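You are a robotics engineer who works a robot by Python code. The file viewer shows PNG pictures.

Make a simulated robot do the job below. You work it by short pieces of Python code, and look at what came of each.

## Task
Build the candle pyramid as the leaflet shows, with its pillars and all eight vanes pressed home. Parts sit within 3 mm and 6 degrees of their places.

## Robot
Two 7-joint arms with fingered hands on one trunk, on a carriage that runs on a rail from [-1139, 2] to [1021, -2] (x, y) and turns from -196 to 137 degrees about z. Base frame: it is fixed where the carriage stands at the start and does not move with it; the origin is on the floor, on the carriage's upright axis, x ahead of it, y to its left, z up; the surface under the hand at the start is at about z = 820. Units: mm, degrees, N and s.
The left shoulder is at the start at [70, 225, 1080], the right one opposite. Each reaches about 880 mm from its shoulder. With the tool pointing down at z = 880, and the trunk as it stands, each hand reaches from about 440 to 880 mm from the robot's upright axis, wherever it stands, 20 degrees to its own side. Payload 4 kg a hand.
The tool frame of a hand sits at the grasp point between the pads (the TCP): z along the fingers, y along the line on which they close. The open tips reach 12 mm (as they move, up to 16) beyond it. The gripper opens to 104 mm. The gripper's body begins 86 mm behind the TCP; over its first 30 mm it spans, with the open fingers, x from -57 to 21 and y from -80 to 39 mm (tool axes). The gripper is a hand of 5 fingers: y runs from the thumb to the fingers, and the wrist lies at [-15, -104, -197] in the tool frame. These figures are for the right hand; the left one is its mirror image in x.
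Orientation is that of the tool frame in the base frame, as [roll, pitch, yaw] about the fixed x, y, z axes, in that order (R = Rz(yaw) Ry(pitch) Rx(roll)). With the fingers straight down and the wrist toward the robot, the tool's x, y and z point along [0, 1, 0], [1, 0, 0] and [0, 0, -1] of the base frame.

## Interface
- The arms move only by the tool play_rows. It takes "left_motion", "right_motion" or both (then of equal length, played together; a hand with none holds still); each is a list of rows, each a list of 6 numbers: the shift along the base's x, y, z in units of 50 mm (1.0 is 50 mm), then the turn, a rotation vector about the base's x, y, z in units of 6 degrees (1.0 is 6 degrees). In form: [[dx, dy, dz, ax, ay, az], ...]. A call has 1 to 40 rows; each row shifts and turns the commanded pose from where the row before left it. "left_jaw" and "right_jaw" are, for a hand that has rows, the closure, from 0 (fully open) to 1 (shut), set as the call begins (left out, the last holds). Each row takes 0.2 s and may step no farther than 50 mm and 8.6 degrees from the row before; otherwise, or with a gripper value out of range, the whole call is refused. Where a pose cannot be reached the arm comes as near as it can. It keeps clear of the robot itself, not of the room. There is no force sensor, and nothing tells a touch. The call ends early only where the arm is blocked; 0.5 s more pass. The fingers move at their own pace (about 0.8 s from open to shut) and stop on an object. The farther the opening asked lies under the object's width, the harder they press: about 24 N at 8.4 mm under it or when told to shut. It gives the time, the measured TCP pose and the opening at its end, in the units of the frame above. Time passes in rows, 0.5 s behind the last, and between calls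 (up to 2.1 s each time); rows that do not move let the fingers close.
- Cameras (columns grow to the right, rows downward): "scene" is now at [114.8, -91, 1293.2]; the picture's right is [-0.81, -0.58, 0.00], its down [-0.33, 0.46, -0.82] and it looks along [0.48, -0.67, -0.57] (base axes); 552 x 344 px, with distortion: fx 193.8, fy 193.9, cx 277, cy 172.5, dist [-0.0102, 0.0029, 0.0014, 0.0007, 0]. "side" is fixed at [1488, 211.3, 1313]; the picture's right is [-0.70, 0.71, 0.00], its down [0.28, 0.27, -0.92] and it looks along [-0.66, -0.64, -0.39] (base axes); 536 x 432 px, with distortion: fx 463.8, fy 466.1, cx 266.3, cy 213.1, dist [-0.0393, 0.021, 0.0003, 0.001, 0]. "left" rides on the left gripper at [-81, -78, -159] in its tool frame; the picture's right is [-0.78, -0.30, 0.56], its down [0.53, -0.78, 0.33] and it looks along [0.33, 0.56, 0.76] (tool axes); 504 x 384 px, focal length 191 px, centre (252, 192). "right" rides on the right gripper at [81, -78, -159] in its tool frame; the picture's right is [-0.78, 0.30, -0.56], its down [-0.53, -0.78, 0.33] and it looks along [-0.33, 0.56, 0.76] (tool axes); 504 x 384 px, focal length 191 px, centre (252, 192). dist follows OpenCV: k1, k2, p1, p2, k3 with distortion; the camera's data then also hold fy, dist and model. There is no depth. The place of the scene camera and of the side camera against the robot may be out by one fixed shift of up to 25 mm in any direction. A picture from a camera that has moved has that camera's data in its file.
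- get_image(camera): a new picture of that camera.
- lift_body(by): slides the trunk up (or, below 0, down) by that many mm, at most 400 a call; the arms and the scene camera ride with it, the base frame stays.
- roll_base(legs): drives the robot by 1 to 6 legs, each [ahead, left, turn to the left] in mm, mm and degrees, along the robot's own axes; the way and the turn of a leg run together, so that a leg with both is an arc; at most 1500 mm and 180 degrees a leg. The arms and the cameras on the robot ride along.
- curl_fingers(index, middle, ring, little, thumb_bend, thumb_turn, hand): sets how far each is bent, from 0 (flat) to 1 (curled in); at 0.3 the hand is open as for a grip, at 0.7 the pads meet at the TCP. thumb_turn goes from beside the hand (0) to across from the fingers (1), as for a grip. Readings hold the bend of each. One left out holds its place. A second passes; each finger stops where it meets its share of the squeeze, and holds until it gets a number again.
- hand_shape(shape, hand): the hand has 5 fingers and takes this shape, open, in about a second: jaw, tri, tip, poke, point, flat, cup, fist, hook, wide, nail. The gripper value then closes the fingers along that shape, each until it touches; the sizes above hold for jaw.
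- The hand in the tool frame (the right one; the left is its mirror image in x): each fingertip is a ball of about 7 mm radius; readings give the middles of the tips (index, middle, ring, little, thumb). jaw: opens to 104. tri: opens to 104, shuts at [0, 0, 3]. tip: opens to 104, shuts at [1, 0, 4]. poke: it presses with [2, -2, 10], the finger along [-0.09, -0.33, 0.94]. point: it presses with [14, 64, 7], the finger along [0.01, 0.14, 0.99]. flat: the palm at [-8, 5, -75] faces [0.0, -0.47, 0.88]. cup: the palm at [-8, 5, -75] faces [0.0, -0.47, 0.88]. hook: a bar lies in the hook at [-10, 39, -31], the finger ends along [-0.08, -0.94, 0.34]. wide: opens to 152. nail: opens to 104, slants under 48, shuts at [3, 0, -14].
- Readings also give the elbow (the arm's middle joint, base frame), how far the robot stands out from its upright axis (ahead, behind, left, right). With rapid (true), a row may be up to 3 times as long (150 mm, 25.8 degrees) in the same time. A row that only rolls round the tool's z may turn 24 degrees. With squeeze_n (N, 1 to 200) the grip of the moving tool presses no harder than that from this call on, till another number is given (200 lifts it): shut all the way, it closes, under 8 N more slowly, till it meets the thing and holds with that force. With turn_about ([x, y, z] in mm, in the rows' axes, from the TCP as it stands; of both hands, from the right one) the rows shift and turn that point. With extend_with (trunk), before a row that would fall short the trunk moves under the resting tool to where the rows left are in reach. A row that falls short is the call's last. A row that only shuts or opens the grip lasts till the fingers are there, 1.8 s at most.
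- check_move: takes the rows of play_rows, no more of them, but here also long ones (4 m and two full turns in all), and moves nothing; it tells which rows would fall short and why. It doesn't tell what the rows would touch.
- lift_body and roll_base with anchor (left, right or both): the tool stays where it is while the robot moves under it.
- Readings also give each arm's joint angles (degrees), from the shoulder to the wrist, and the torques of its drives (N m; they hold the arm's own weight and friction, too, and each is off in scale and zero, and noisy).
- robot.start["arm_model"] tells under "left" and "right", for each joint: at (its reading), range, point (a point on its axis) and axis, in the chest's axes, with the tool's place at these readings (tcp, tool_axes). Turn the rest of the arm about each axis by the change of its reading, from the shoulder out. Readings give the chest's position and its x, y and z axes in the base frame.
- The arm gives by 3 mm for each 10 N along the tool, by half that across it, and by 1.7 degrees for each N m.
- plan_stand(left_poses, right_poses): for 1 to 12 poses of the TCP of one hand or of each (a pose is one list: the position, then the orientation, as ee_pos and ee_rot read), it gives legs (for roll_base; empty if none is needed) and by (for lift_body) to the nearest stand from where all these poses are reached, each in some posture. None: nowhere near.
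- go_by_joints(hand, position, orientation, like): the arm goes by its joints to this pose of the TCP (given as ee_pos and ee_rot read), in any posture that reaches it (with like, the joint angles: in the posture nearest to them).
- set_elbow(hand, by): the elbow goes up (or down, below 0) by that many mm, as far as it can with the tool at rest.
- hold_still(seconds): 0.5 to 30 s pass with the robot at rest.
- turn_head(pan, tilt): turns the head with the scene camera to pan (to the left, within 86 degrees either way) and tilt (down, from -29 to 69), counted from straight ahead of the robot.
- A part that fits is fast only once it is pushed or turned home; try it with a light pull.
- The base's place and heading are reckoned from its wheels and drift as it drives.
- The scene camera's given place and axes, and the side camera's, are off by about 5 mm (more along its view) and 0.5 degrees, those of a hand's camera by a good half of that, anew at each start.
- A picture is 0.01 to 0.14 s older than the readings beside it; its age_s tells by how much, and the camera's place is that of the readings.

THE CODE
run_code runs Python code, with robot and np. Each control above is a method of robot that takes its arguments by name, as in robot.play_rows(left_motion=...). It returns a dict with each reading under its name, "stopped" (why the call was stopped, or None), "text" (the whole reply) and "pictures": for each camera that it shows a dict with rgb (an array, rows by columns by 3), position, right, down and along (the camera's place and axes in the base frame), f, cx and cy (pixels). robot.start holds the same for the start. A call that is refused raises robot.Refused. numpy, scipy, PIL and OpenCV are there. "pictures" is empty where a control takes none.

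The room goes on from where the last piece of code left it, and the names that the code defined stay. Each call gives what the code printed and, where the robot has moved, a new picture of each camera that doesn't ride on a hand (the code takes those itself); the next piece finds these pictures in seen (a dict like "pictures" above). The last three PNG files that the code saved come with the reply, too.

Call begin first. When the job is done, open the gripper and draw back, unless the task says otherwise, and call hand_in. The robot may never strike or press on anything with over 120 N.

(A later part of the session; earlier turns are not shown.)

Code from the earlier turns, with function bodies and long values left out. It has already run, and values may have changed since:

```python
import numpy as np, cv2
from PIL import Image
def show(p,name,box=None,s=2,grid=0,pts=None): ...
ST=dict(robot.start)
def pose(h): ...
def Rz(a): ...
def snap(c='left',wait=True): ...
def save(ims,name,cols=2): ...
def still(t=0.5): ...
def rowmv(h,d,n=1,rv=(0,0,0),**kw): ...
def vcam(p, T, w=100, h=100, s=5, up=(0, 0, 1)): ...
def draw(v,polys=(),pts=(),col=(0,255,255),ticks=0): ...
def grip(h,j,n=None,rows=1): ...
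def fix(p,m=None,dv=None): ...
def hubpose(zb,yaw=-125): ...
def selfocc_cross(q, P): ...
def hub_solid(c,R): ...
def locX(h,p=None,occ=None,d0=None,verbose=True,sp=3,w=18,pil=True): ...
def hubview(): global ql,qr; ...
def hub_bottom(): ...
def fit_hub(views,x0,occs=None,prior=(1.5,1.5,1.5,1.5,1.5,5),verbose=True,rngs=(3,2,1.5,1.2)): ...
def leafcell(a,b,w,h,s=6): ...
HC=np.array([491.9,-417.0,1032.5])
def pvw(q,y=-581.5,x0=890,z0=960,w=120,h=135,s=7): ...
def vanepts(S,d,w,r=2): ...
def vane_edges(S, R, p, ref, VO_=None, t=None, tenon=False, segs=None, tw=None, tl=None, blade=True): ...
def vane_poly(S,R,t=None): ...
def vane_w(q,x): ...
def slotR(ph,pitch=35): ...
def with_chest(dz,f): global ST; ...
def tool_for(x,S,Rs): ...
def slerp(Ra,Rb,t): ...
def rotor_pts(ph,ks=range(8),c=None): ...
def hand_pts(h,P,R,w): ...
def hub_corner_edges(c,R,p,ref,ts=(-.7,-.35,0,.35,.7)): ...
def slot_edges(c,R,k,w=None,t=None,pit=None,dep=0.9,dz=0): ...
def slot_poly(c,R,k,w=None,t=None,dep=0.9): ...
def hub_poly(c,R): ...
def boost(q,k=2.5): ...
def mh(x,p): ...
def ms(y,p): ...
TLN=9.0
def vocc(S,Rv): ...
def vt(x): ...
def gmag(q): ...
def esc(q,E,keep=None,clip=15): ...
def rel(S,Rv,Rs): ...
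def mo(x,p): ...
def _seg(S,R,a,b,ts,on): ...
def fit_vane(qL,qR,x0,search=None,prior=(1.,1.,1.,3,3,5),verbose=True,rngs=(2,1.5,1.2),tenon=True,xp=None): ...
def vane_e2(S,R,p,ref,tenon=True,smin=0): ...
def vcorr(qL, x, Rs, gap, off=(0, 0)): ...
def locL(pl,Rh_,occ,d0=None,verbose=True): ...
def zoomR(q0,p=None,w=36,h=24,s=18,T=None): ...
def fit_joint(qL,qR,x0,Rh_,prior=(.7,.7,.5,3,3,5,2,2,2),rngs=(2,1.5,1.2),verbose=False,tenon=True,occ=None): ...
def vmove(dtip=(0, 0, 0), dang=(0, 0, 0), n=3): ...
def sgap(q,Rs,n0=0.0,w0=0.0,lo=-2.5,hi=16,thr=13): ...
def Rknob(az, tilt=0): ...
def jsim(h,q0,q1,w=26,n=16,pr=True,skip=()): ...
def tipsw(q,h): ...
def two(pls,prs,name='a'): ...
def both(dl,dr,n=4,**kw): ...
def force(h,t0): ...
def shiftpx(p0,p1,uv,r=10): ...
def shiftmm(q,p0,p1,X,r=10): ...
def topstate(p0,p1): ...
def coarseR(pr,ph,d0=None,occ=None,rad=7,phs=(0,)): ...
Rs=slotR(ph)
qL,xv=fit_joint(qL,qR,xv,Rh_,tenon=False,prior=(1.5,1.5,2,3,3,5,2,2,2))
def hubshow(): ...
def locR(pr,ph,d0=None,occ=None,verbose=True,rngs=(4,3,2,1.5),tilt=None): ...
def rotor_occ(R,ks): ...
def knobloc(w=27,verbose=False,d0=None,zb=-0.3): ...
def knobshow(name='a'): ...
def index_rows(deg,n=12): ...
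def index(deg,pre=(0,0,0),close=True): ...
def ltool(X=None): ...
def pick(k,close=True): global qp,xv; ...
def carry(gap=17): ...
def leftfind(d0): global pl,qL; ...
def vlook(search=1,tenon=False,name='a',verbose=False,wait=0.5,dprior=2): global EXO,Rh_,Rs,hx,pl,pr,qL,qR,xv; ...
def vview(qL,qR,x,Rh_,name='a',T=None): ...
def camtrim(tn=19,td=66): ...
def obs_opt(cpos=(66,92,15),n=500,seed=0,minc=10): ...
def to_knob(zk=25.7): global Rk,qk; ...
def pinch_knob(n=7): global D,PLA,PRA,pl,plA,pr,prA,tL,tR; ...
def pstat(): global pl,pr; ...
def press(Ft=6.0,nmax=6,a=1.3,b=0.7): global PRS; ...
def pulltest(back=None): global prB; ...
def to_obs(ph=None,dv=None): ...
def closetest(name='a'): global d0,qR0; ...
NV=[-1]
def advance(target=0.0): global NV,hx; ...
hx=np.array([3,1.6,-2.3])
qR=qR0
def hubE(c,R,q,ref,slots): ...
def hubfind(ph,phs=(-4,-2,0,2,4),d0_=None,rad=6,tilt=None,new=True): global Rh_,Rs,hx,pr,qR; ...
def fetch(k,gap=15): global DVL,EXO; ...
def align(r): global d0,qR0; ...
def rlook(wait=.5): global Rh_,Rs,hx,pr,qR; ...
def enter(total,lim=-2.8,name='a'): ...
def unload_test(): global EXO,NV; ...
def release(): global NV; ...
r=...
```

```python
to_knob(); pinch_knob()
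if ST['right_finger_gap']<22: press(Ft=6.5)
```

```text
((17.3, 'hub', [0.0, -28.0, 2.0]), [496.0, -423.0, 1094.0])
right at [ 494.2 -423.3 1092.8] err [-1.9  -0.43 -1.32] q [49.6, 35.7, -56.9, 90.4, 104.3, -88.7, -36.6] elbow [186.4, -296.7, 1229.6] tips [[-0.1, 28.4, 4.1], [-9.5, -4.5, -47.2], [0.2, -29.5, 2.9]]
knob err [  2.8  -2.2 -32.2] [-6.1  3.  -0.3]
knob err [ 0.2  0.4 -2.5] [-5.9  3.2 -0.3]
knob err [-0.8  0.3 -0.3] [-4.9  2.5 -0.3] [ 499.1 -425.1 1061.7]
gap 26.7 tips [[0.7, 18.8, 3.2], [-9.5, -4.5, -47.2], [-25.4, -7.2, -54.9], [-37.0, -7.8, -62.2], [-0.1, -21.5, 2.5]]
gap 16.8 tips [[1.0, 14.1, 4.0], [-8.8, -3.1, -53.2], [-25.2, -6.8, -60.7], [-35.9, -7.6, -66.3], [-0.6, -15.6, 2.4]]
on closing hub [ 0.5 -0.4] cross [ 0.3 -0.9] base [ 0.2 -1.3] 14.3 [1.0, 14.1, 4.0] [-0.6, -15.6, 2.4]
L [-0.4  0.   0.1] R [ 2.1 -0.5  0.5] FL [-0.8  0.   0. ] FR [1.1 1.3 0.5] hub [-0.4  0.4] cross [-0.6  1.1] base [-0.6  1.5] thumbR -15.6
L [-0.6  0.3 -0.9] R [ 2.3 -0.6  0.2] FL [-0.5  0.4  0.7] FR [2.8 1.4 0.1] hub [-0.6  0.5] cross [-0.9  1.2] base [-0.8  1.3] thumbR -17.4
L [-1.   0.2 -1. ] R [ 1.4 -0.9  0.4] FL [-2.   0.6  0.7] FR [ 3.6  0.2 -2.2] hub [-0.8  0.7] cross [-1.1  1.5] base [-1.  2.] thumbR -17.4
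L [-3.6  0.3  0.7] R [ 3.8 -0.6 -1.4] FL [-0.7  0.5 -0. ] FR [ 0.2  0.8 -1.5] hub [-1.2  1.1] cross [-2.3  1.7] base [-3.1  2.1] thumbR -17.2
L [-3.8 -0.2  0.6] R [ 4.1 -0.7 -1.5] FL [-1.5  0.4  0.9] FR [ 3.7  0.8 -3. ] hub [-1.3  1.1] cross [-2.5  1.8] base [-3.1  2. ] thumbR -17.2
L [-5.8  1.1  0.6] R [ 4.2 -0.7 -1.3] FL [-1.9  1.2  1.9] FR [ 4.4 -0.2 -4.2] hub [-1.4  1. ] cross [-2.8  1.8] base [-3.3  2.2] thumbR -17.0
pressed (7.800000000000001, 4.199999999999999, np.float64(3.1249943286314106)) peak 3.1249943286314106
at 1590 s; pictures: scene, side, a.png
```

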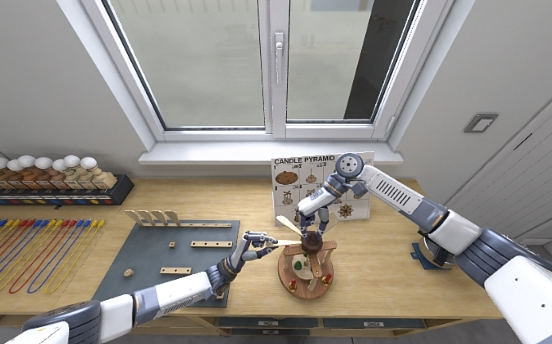

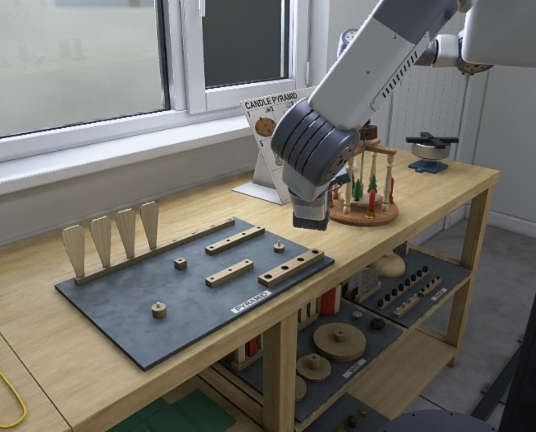

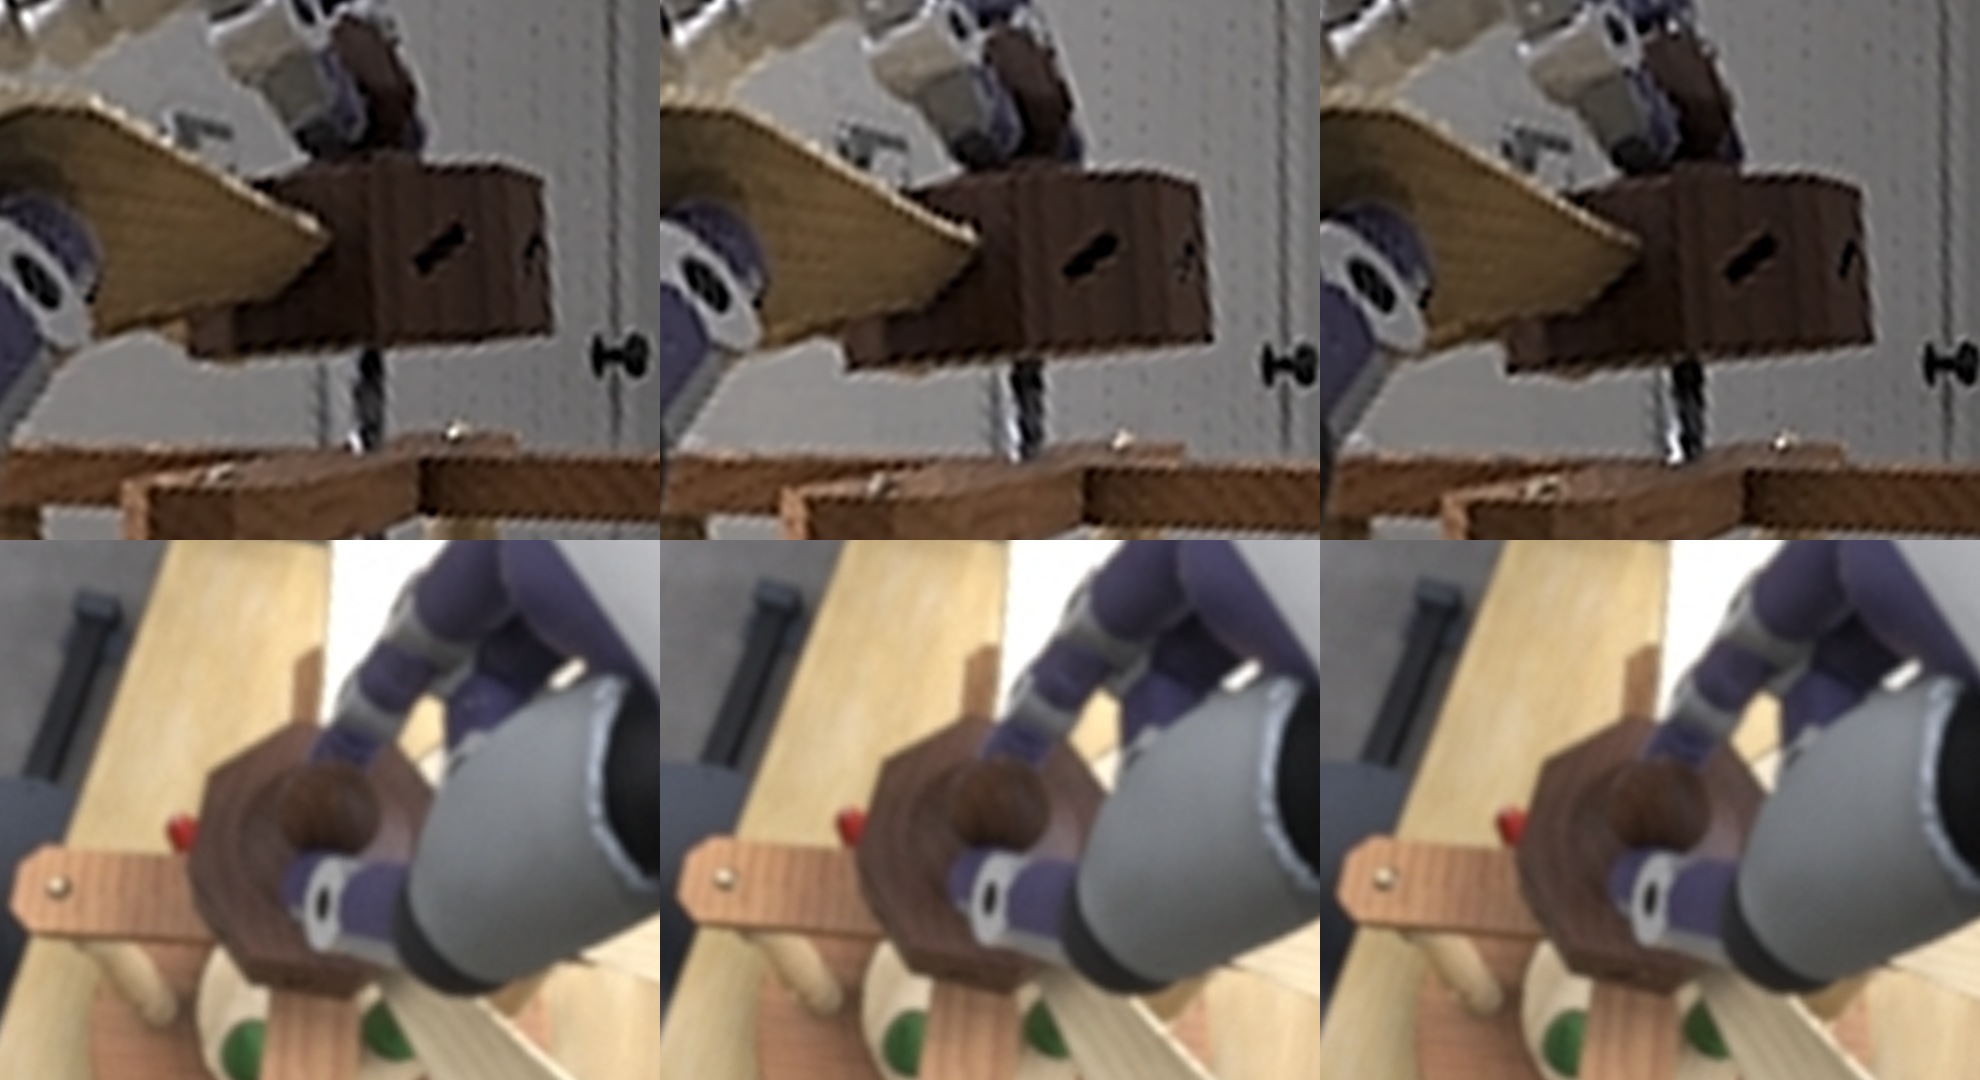

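```python
unload_test()
```

```text
gap 40.9 tips [[0.0, 28.0, 3.7], [-7.7, -2.7, -48.1], [-24.5, -6.3, -55.8], [-36.5, -9.3, -62.0], [-0.2, -29.3, 2.9]]
((21.7, 'rotor', [0.0, -28.0, 2.0]), [500.0, -426.0, 1066.0])
right at [ 483.4 -514.3 1135.2] err [-1.08  0.39  0.2 ] q [46.5, 28.3, -80.9, 122.5, -21.4, -102.3, 27.9] elbow [230.5, -297.1, 1198.8] tips [[0.0, 28.0, 3.7], [-7.7, -2.7, -48.1], [-0.2, -29.3, 2.9]]
hub [4.7 0.6 1.9] dv [-4.5  5.3  0.3] [(np.float64(21.9), np.float64(1.9)), (np.float64(21.9), np.float64(1.9)), (np.float64(21.9), np.float64(1.9))]
hub moved [0.04 0.   0.02] [4.7 0.6 1.9] L [ 608.1 -416.7 1030.7] gap [(0.4, 35)]
hub [5.1 0.6 1.9] dv [-6.5  5.1  0.2] [(np.float64(21.9), np.float64(1.9)), (np.float64(21.9), np.float64(1.9)), (np.float64(21.9), np.float64(1.9))]
hub moved [1.98 0.21 0.09] [5.1 0.6 1.9] L [ 610.2 -416.8 1030. ] gap [(0.5, 34)]
hub moved [ 2.49  0.2  -0.02] [5.  0.1 1.3] L [ 609.9 -417.5 1031.5] gap [(0.5, 37)]
hub moved [2.73 0.26 0.11] [4.7 0.1 2. ] L [ 611.2 -415.8 1031.7] gap [(0.5, 34)]
hub moved [2.83 0.28 0.06] [4.6 0.2 1.9] L [ 611.4 -416.1 1031.4] gap [(0.6, 37), (2.8, 13)]
hub [5.1 0.2 1.8] dv [-4.3  5.4  0.3] [(np.float64(22.3), np.float64(1.8)), (np.float64(22.3), np.float64(1.8)), (np.float64(22.3), np.float64(1.8))]
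hub moved [-0.24 -0.02 -0.05] [5.1 0.2 1.8] L [ 607.7 -416.9 1029.8] gap [(0.5, 41)]
at 1607 s; pictures: scene, side, a.png
```

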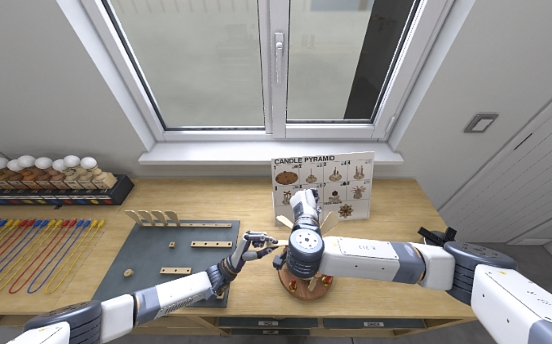

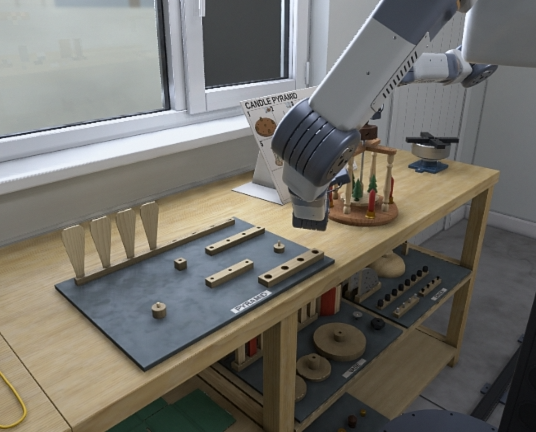

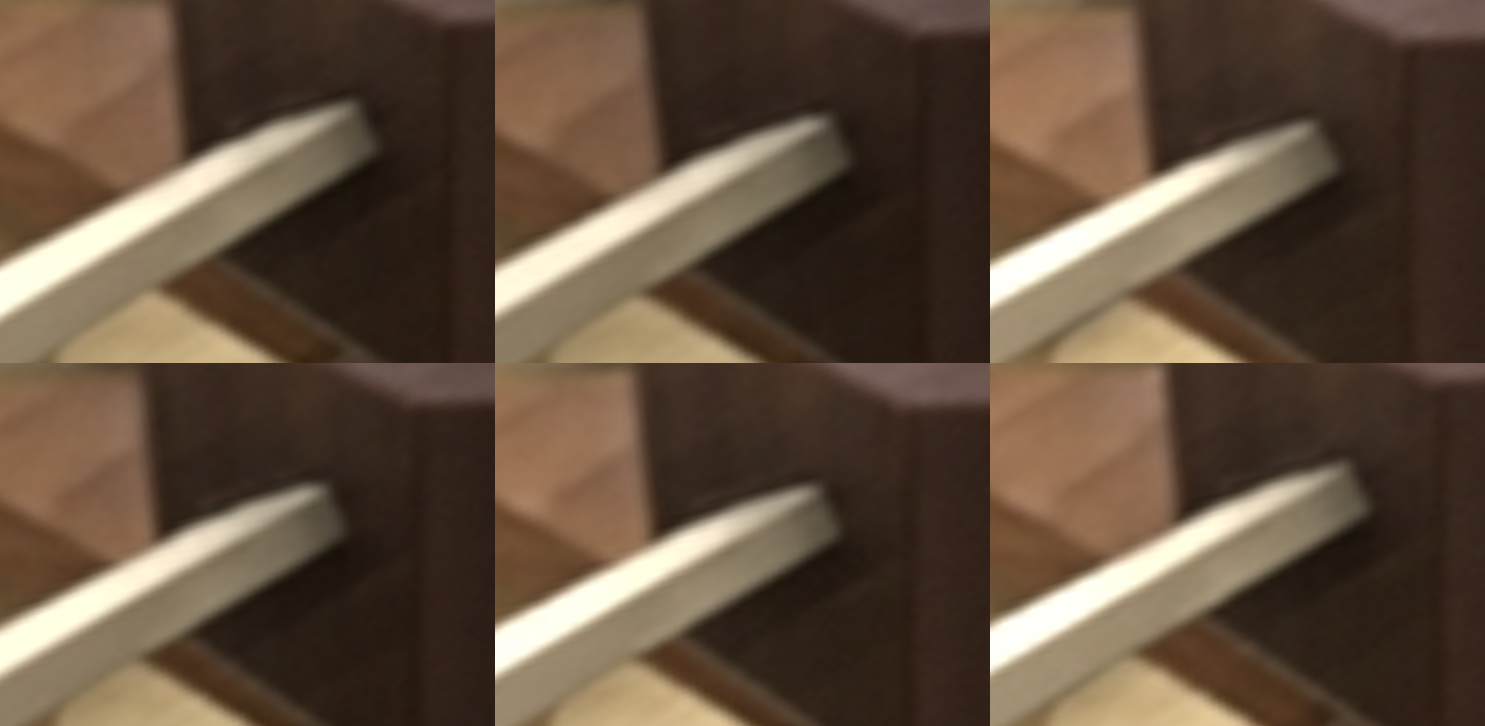

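```python
release(); advance(0.0)
```

```text
gap 21.2 tips [[0.1, 18.2, 4.3], [7.8, -2.5, -49.9], [24.8, -7.5, -57.4], [37.1, -7.8, -63.4], [0.2, -18.8, 3.3]]
hub [ 5.2 -0.4  0.7] dv [-3.4  5.6  0.3] [(np.float64(21.9), np.float64(0.7)), (np.float64(21.9), np.float64(0.7)), (np.float64(21.9), np.float64(0.7))]
((19.8, 'hub', [0.0, -28.0, 2.0]), [493.0, -424.0, 1094.0])
right at [ 492.7 -423.1 1092.1] err [ 0.    1.05 -2.02] q [50.3, 37.5, -58.5, 91.5, 105.1, -86.1, -35.7] elbow [176.8, -291.2, 1239.1] tips [[-0.1, 27.5, 5.4], [-8.9, -4.0, -46.6], [0.8, -29.2, 2.8]]
knob err [  6.5  -1.9 -30.9] [-6.3  5.2 -0.3]
knob err [-0.9 -0.5 -1.9] [-5.6  5.7 -0.3]
knob err [ 0.3  0.5 -1.3] [-5.6  4.7 -0.3] [ 497.9 -425.8 1062.6]
knob err [-0.8 -0.4  0.1] [-6.2  4.2 -0.3] [ 498.5 -425.6 1060.8]
gap 24.5 tips [[0.8, 20.1, 4.2], [-8.9, -4.0, -46.6], [-25.0, -7.1, -56.1], [-36.8, -7.2, -62.1], [-0.8, -19.9, 3.1]]
gap 14.2 tips [[-0.1, 15.1, 4.1], [-8.1, -3.8, -51.2], [-24.9, -7.4, -59.9], [-35.9, -6.9, -66.6], [0.4, -15.5, 2.9]]
indexed [-2.1  2.9  0.4] [-0.3, 15.9, 3.7] [0.1, -14.5, 3.9]
gap 38.2 tips [[0.4, 27.6, 4.5], [-8.1, -3.4, -47.5], [-24.8, -6.7, -57.0], [-37.5, -8.2, -63.4], [0.2, -28.5, 3.3]]
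((17.9, 'rotor', [0.0, 27.0, 4.0]), [497.0, -422.0, 1066.0])
right at [ 477.9 -515.6 1135.5] err [ 0.62 -0.29  0.5 ] q [52.8, 28.8, -86.4, 122.0, -17.0, -105.5, 34.1] elbow [225.6, -316.2, 1221.2] tips [[0.4, 27.6, 4.5], [-8.1, -3.4, -47.5], [0.2, -28.5, 3.3]]
hub [ 4.3 -2.9  2.1] dv [-6.6  5.8  0.6] [(np.float64(21.6), np.float64(2.1)), (np.float64(21.3), np.float64(1.8)), (np.float64(21.3), np.float64(1.8))]
at 1637 s; pictures: scene, side, a.png
```

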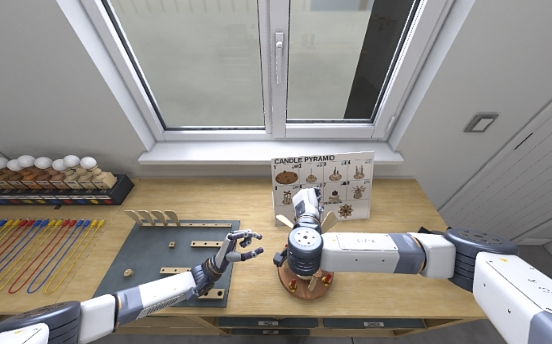

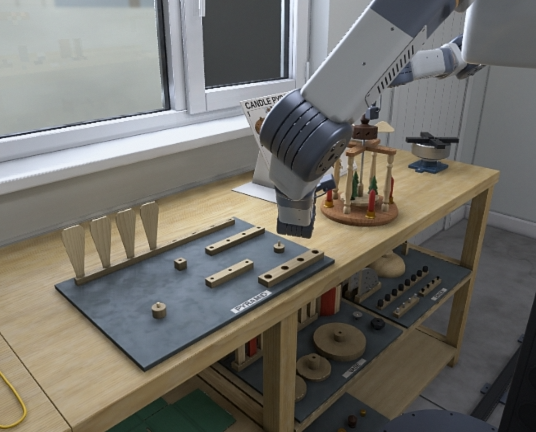

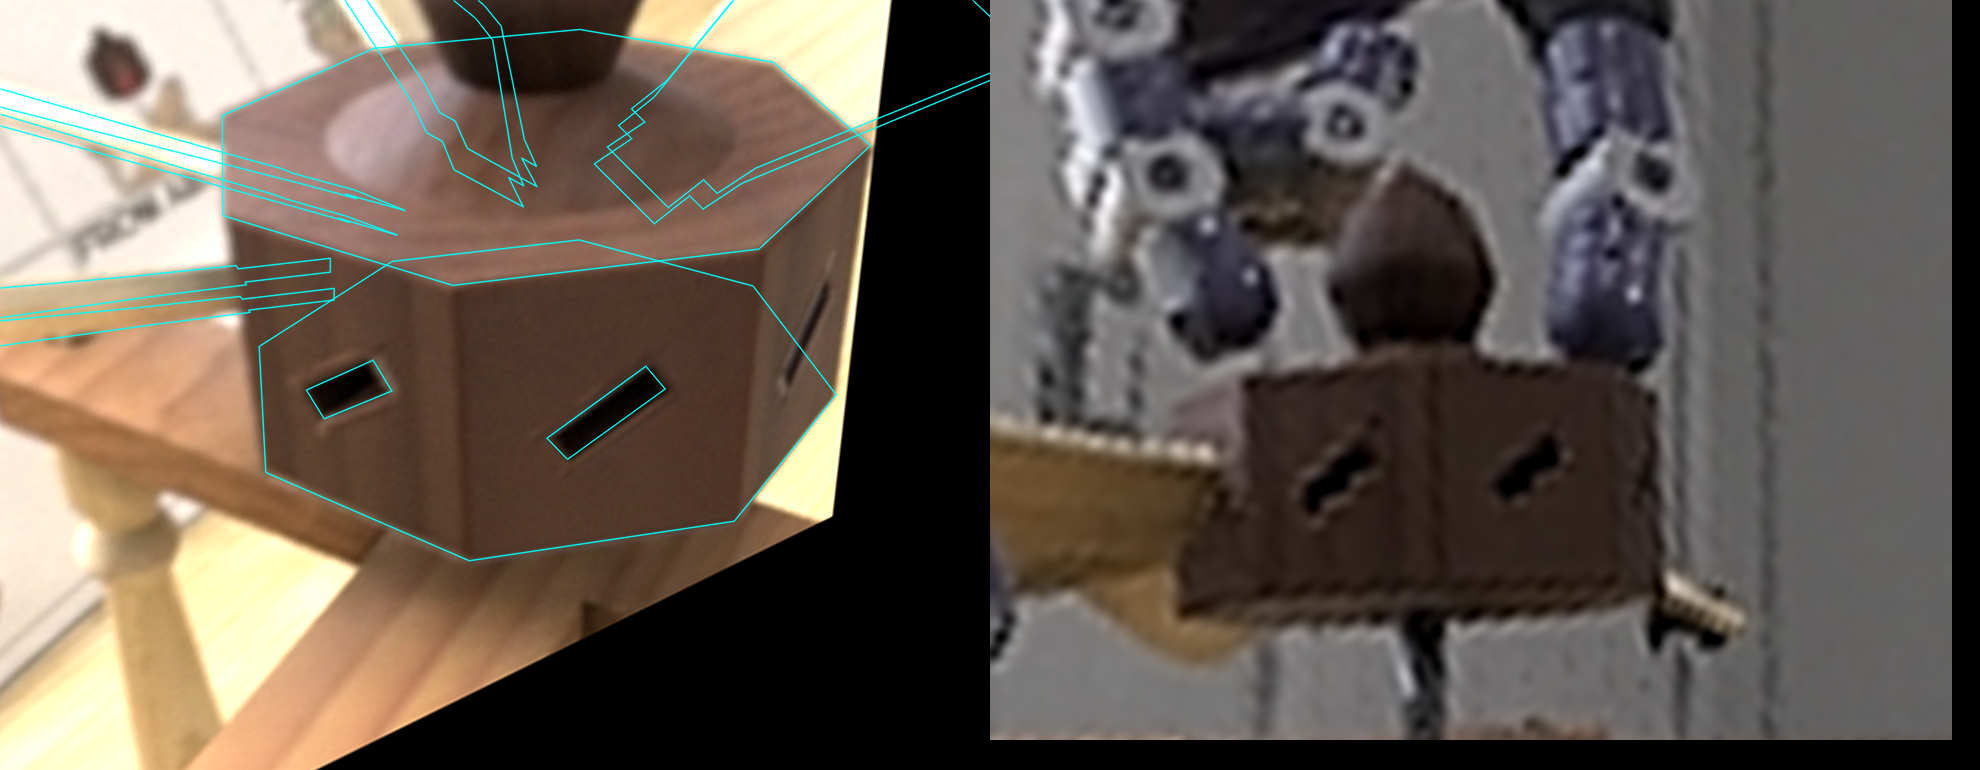

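```python
def vview(qL,qR,x,Rh_,name='a',T=None):
    S,Rv=vane_w(qL,x); S0=HC+Rh_[:,0]*30; g=max(0,(S-S0)@Rh_[:,0]-TLN)
    v1=vcam(qL,S0+Rh_[:,0]*(25+g),90,50,7.3); w=33+g*1.2; v2=vcam(qR,S0+Rh_[:,0]*(7+g/2),w,w*.555,657/w)
    pol_=hub_poly(HC,Rh_)[:2]+[slot_poly(HC,Rh_,k,dep=0) for k in(0,1)]+vane_poly(S,Rv)
    save([draw(v1,pol_),v2['rgb'],draw(v2,pol_)],name,cols=3)
r=fetch(5); Image.open('a.png').save('c.png')
if abs(r[0][1])<4 and abs(r[0][2])<5 and r[0][0]>8: r=align(r)
```

```text
((34.8, 'vane6', [-0.0, 18.0, 4.0]), [1022.0, -584.0, 966.0]) (40.8, 'hub', 6, array([ 670., -416., 1047.]))
left at [1020.8 -582.7  968.6] err [-0.96  1.01  2.57] q [12.5, 44.4, -14.9, 86.1, 35.2, -48.0, 16.8] elbow [1054.1, -142.9, 1175.3] tips [[0.1, 18.2, 4.3], [8.7, -4.0, -47.5], [0.2, -18.8, 3.3]]
hover [  1.2  -1.  -40.7] [-0.3  0.1  0.9]
down [-1.3  0.4  2.8]
trim [-0.1  0.2  0. ]
gap 8.1 tips [[-0.7, 11.1, 3.6], [9.0, -2.5, -46.8], [25.4, -7.4, -54.9], [36.8, -8.2, -61.8], [0.0, -12.1, 2.6]]
gap 0.1 tips [[-1.7, 5.9, 3.5], [9.2, -2.9, -52.5], [25.3, -7.0, -59.8], [36.6, -8.2, -66.1], [-0.3, -6.4, 3.3]]
((15.3, 'vane6', [16.0, 0.0, 24.0]), [1021.0, -584.0, 971.0]) (49.3, 'hub', 6, array([ 638., -415., 1040.]))
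left at [ 640.5 -416.4 1036.4] err [ 2.92 -1.01 -3.64] q [18.9, 37.7, -72.0, 79.4, 30.0, 62.4, 57.7] elbow [1015.8, -164.9, 1147.5] tips [[-2.8, 6.3, 4.3], [8.9, -1.9, -58.8], [0.5, -7.2, 3.3]]
left dv [-7.6  4.3 -1. ]
tip [17.25 -1.97 -4.76] ang [-0.9 -2.6  0.3] hub [ 4.3 -2.8  1.7] dvR [-6.7  5.8  0.6] dvL [-7.8  4.5 -1.3] xv [1.4 0.8 3.6 8.  0.7 6.2]
tip [ 5.12  1.11 -0.76] ang [-1.3  0.   0.2] hub [ 4.3 -2.8  1.7] dvR [-6.6  5.8  0.6] dvL [-8.9  2.8 -1.7] xv [1.4 0.9 3.6 8.  0.8 6.2]
tip [ 1.98 -0.07  1.17] ang [-1.4 -0.5 -0.8] hub [ 4.3 -3.   2.8] dvR [-6.8  5.8  0.5] dvL [-9.3  4.9 -2.3] xv [1.3 0.8 3.6 8.  0.8 6.3]
tip [ 1.84 -0.41  1.14] ang [-1.4 -0.6 -0.8] hub [ 4.3 -3.   2.9] dvR [-6.8  5.8  0.5] dvL [-9.5  4.9 -2.3] xv [1.3 0.8 3.5 8.  0.9 6.3]
tip [2.04 0.46 0.43] ang [-1.2 -0.6 -1.1] hub [ 4.3 -3.1  3.1] dvR [-7.   5.7  0.5] dvL [-8.3  4.  -2. ] xv [1.3 0.8 2.9 8.  0.8 6.1]
at 1665 s; pictures: scene, side, b.png, c.png, a.png
```

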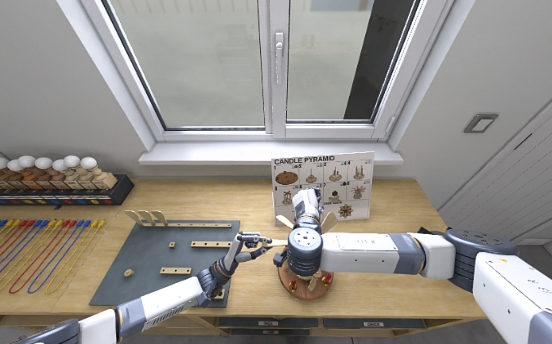

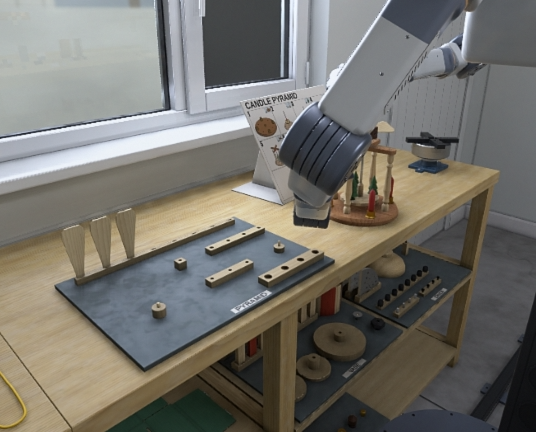

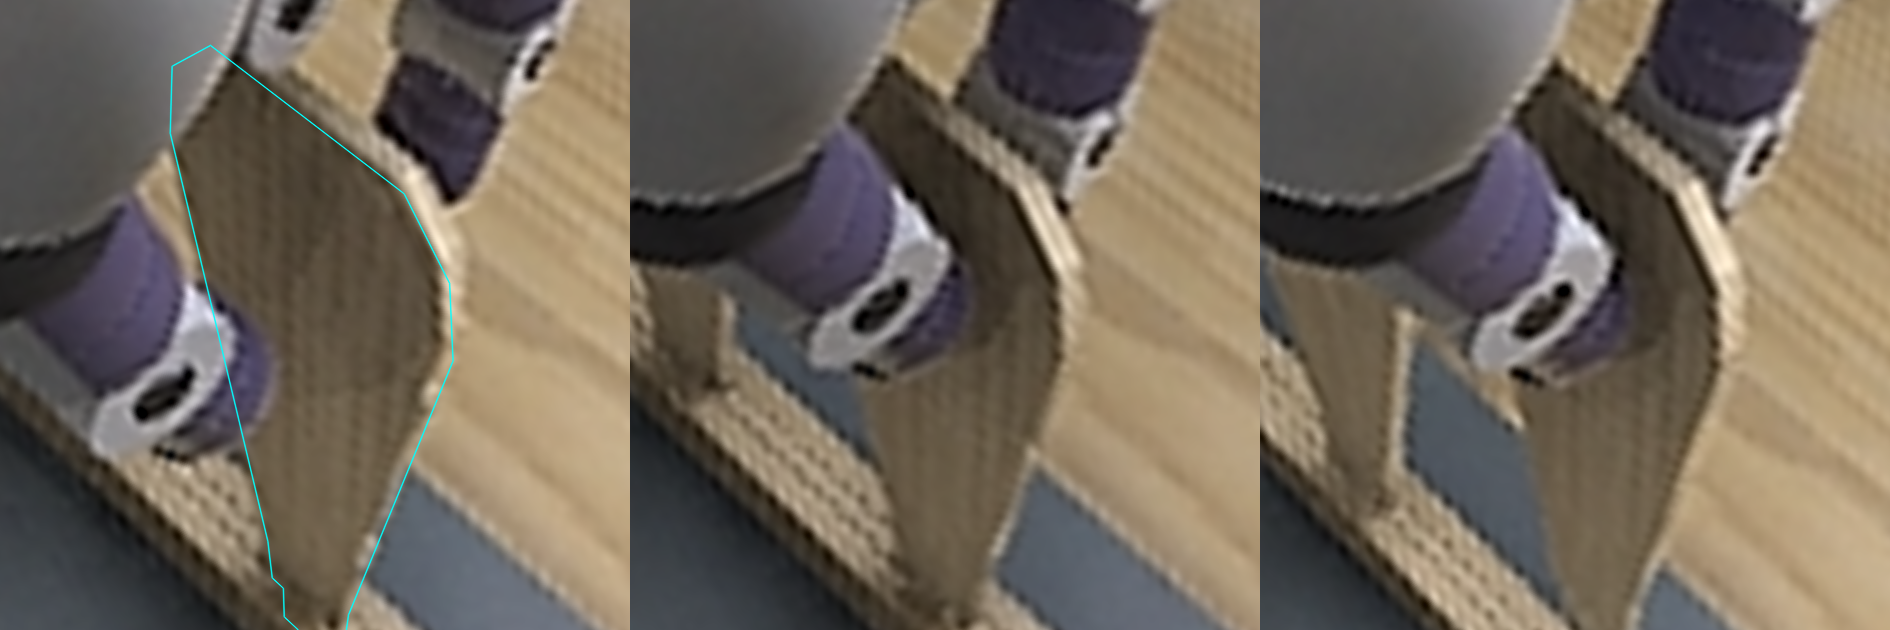

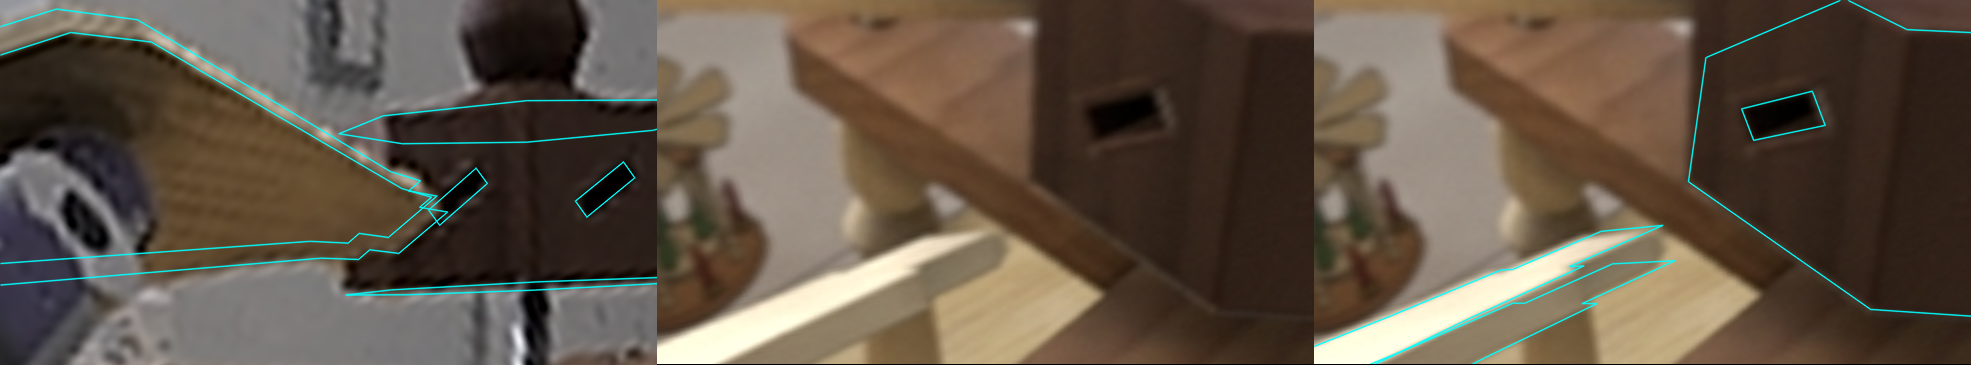

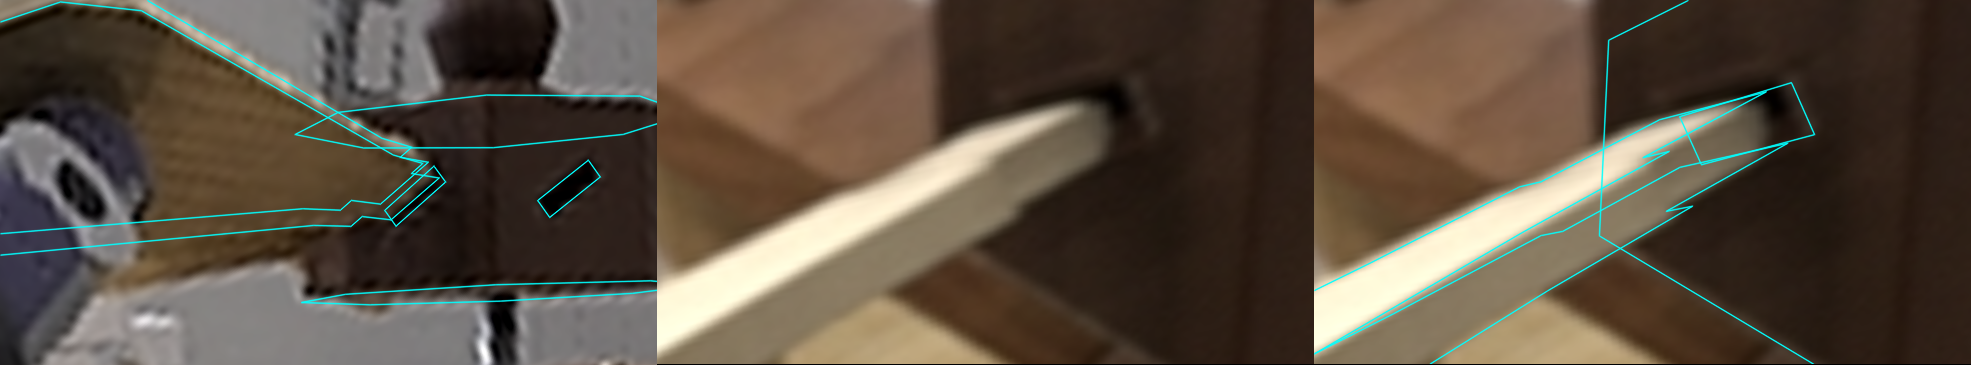

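```python
m=enter(r[0][0]+9)
```

```text
hub moved [-0.08  0.02 -0.02] [ 4.2 -3.1  3. ] L [ 622.8 -414.7 1040. ] gap [(1.6, 30), (3.5, 16)]
hub moved [-0.72 -0.06 -0.51] [ 4.3 -3.3  3.3] L [ 622.8 -413.4 1038.8] gap [(1.5, 34)]
hub moved [-1.08 -0.05 -0.14] [ 4.5 -3.2  4.1] L [ 621.2 -412.9 1038.2] gap [(1.2, 31)]
hub [ 4.9 -1.9  4.6] dv [-6.7  6.5  0.9] [(np.float64(12.7), np.float64(4.6)), (np.float64(12.5), np.float64(3.5)), (np.float64(11.4), np.float64(0.4))]
hub moved [-0.31 -0.79 -0.44] [ 4.9 -1.9  4.6] L [ 617.9 -415.  1038. ] gap [(8.9, 16), (13.4, 48)]
hub [ 6.1 -2.2  4.4] dv [-6.8  4.4  0.1] [(np.float64(11.9), np.float64(4.4)), (np.float64(11.8), np.float64(5.4)), (np.float64(11.7), np.float64(0.1))]
hub moved [-0.06  1.31  0.31] [ 6.1 -2.2  4.4] L [ 615.3 -414.5 1038.8] gap [(13.7, 49)]
hub moved [0.68 1.79 0.56] [ 6.4 -2.3  5.4] L [ 615.  -414.4 1038.7] gap [(8.5, 14), (13.7, 46)]
hub [ 5.7 -2.   5. ] dv [-6.9  2.5 -0.6] [(np.float64(11.6), np.float64(5.0)), (np.float64(11.3), np.float64(4.9)), (np.float64(11.3), np.float64(5.2))]
hub moved [0.18 3.23 1.01] [ 5.7 -2.   5. ] L [ 614.6 -414.2 1039.2] gap [(8.5, 14), (13.3, 57)]
hub [ 5.3 -3.7  5.3] dv [-5.5  3.5 -0.5] [(np.float64(11.4), np.float64(5.3)), (np.float64(11.3), np.float64(5.4)), (np.float64(11.2), np.float64(6.2))]
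hub moved [-1.27  2.31  0.99] [ 5.3 -3.7  5.3] L [ 612.3 -415.9 1037.8] gap [(14.4, 41)]
hub moved [-1.27  1.94  0.57] [ 5.5 -2.9  5.1] L [ 612.4 -414.1 1038.3] gap [(13.5, 38)]
at 1677 s; pictures: scene, side, a.png
```

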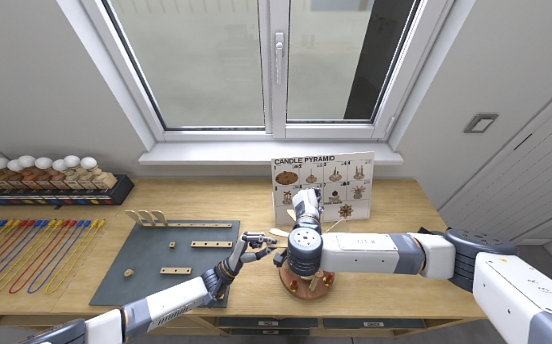

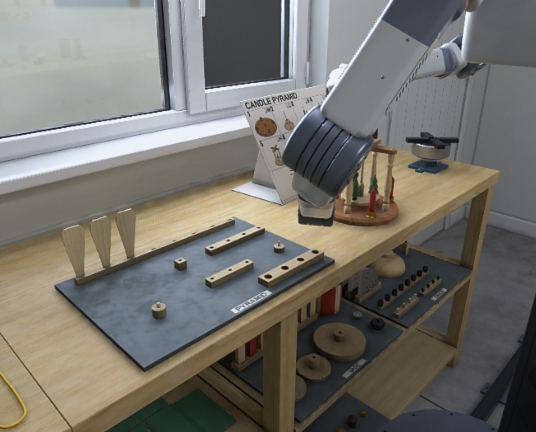

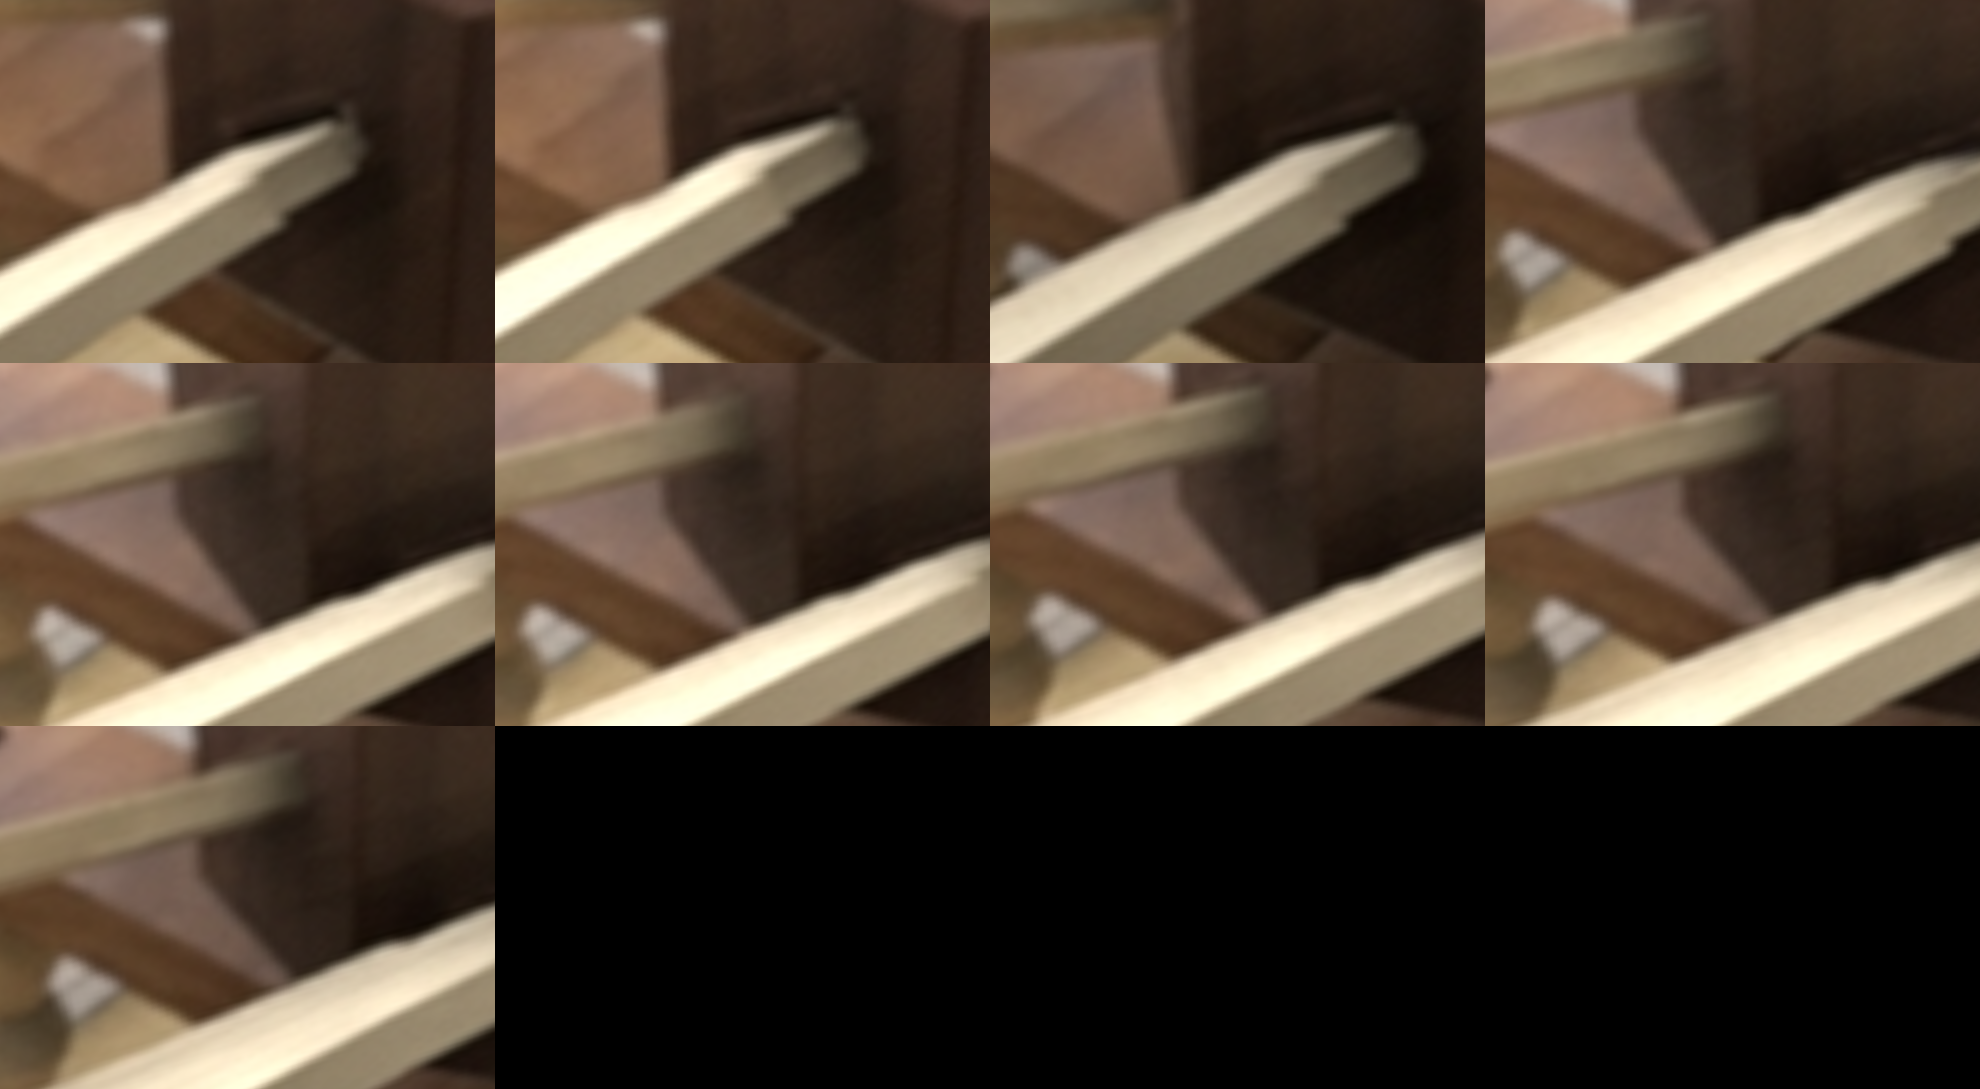

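```python
pl=snap('left'); pr=snap('right')
save([show(pr,None,s=1.9),vcam(fix(pl,dv=qL['dv']),HC+[40,0,0],200,152,4.8)['rgb']],'a')
print(ST['left_fingertips'],pose('left'))
```

```text
[[-2.0, 4.9, 4.3], [8.9, -1.9, -58.8], [26.2, -3.9, -64.9], [36.6, -5.8, -69.6], [-0.3, -6.7, 3.2]] (array([ 612.4, -414.1, 1038.3]), array([[ 0.03,  0.12, -0.99],
       [-0.72, -0.69, -0.11],
       [-0.7 ,  0.71,  0.06]]))
at 1677 s; pictures: a.png
```

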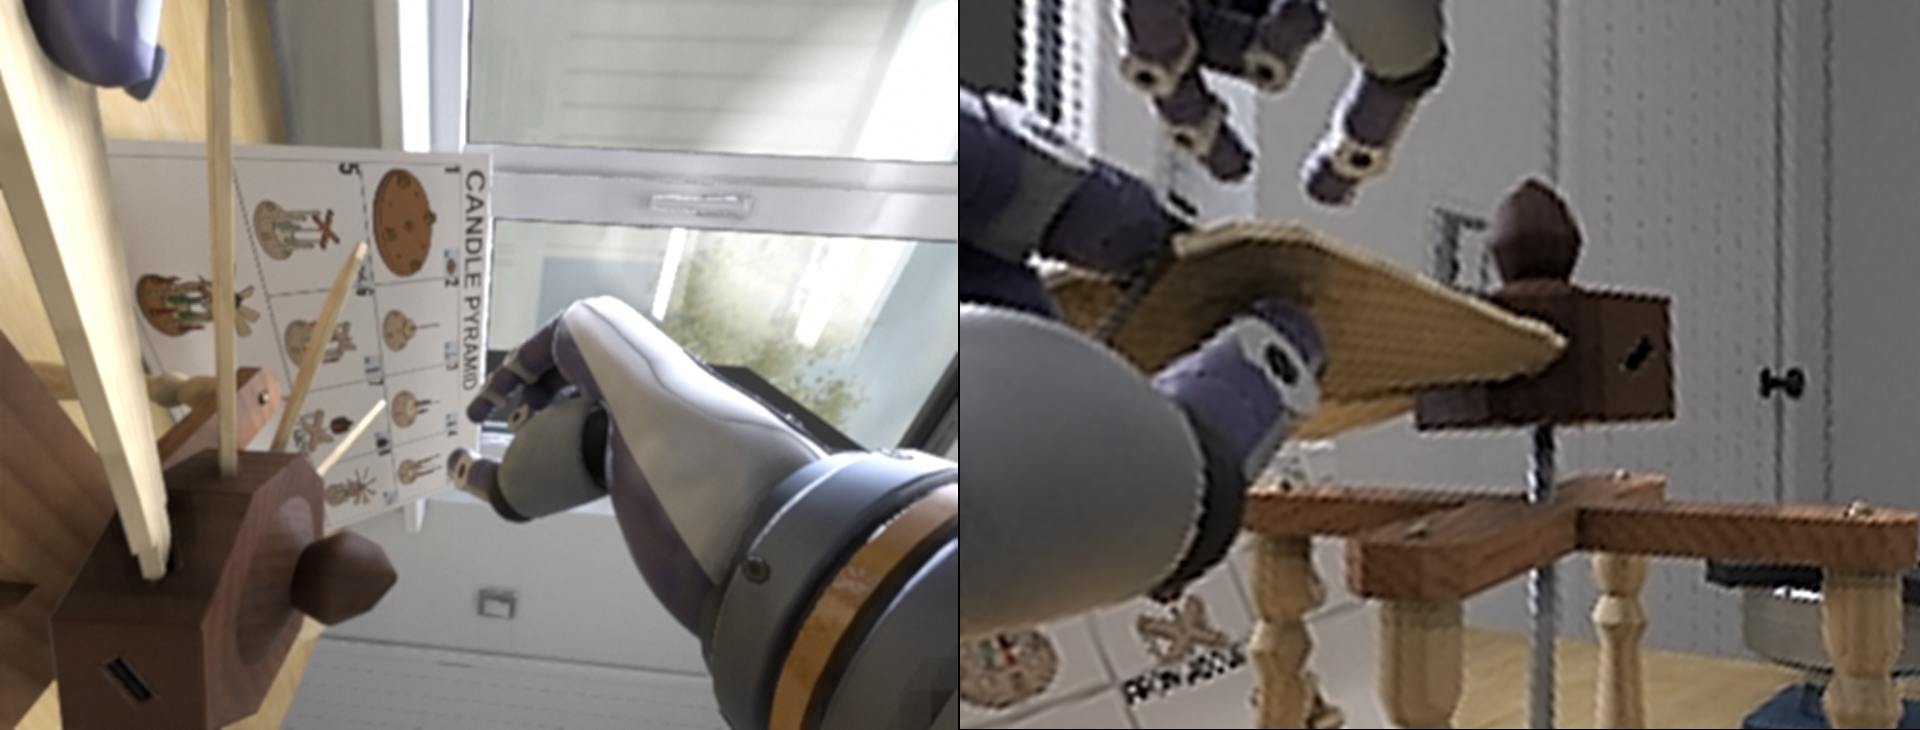

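```python
rowmv('left',[6,0.3,0],4); rowmv('left',[30,2,0],6); still(0.8)
hubfind(25,phs=np.arange(-12,13,3),d0_=[-6.8,5.8,.5,0,0,0],tilt=(4.5,-1),rad=5)
pl=snap('left'); save([hubshow(),vcam(fix(pl,dv=qL['dv']),HC+[60,0,0],200,152,4.8)['rgb']],'a')
```

```text
hub [ 3.6 -3.  26.2] dv [-4.4  4.8  1.3] [(np.float64(22.2), np.float64(26.2)), (np.float64(21.2), np.float64(24.9)), (np.float64(21.2), np.float64(24.9))]
at 1681 s; pictures: scene, side, a.png
```

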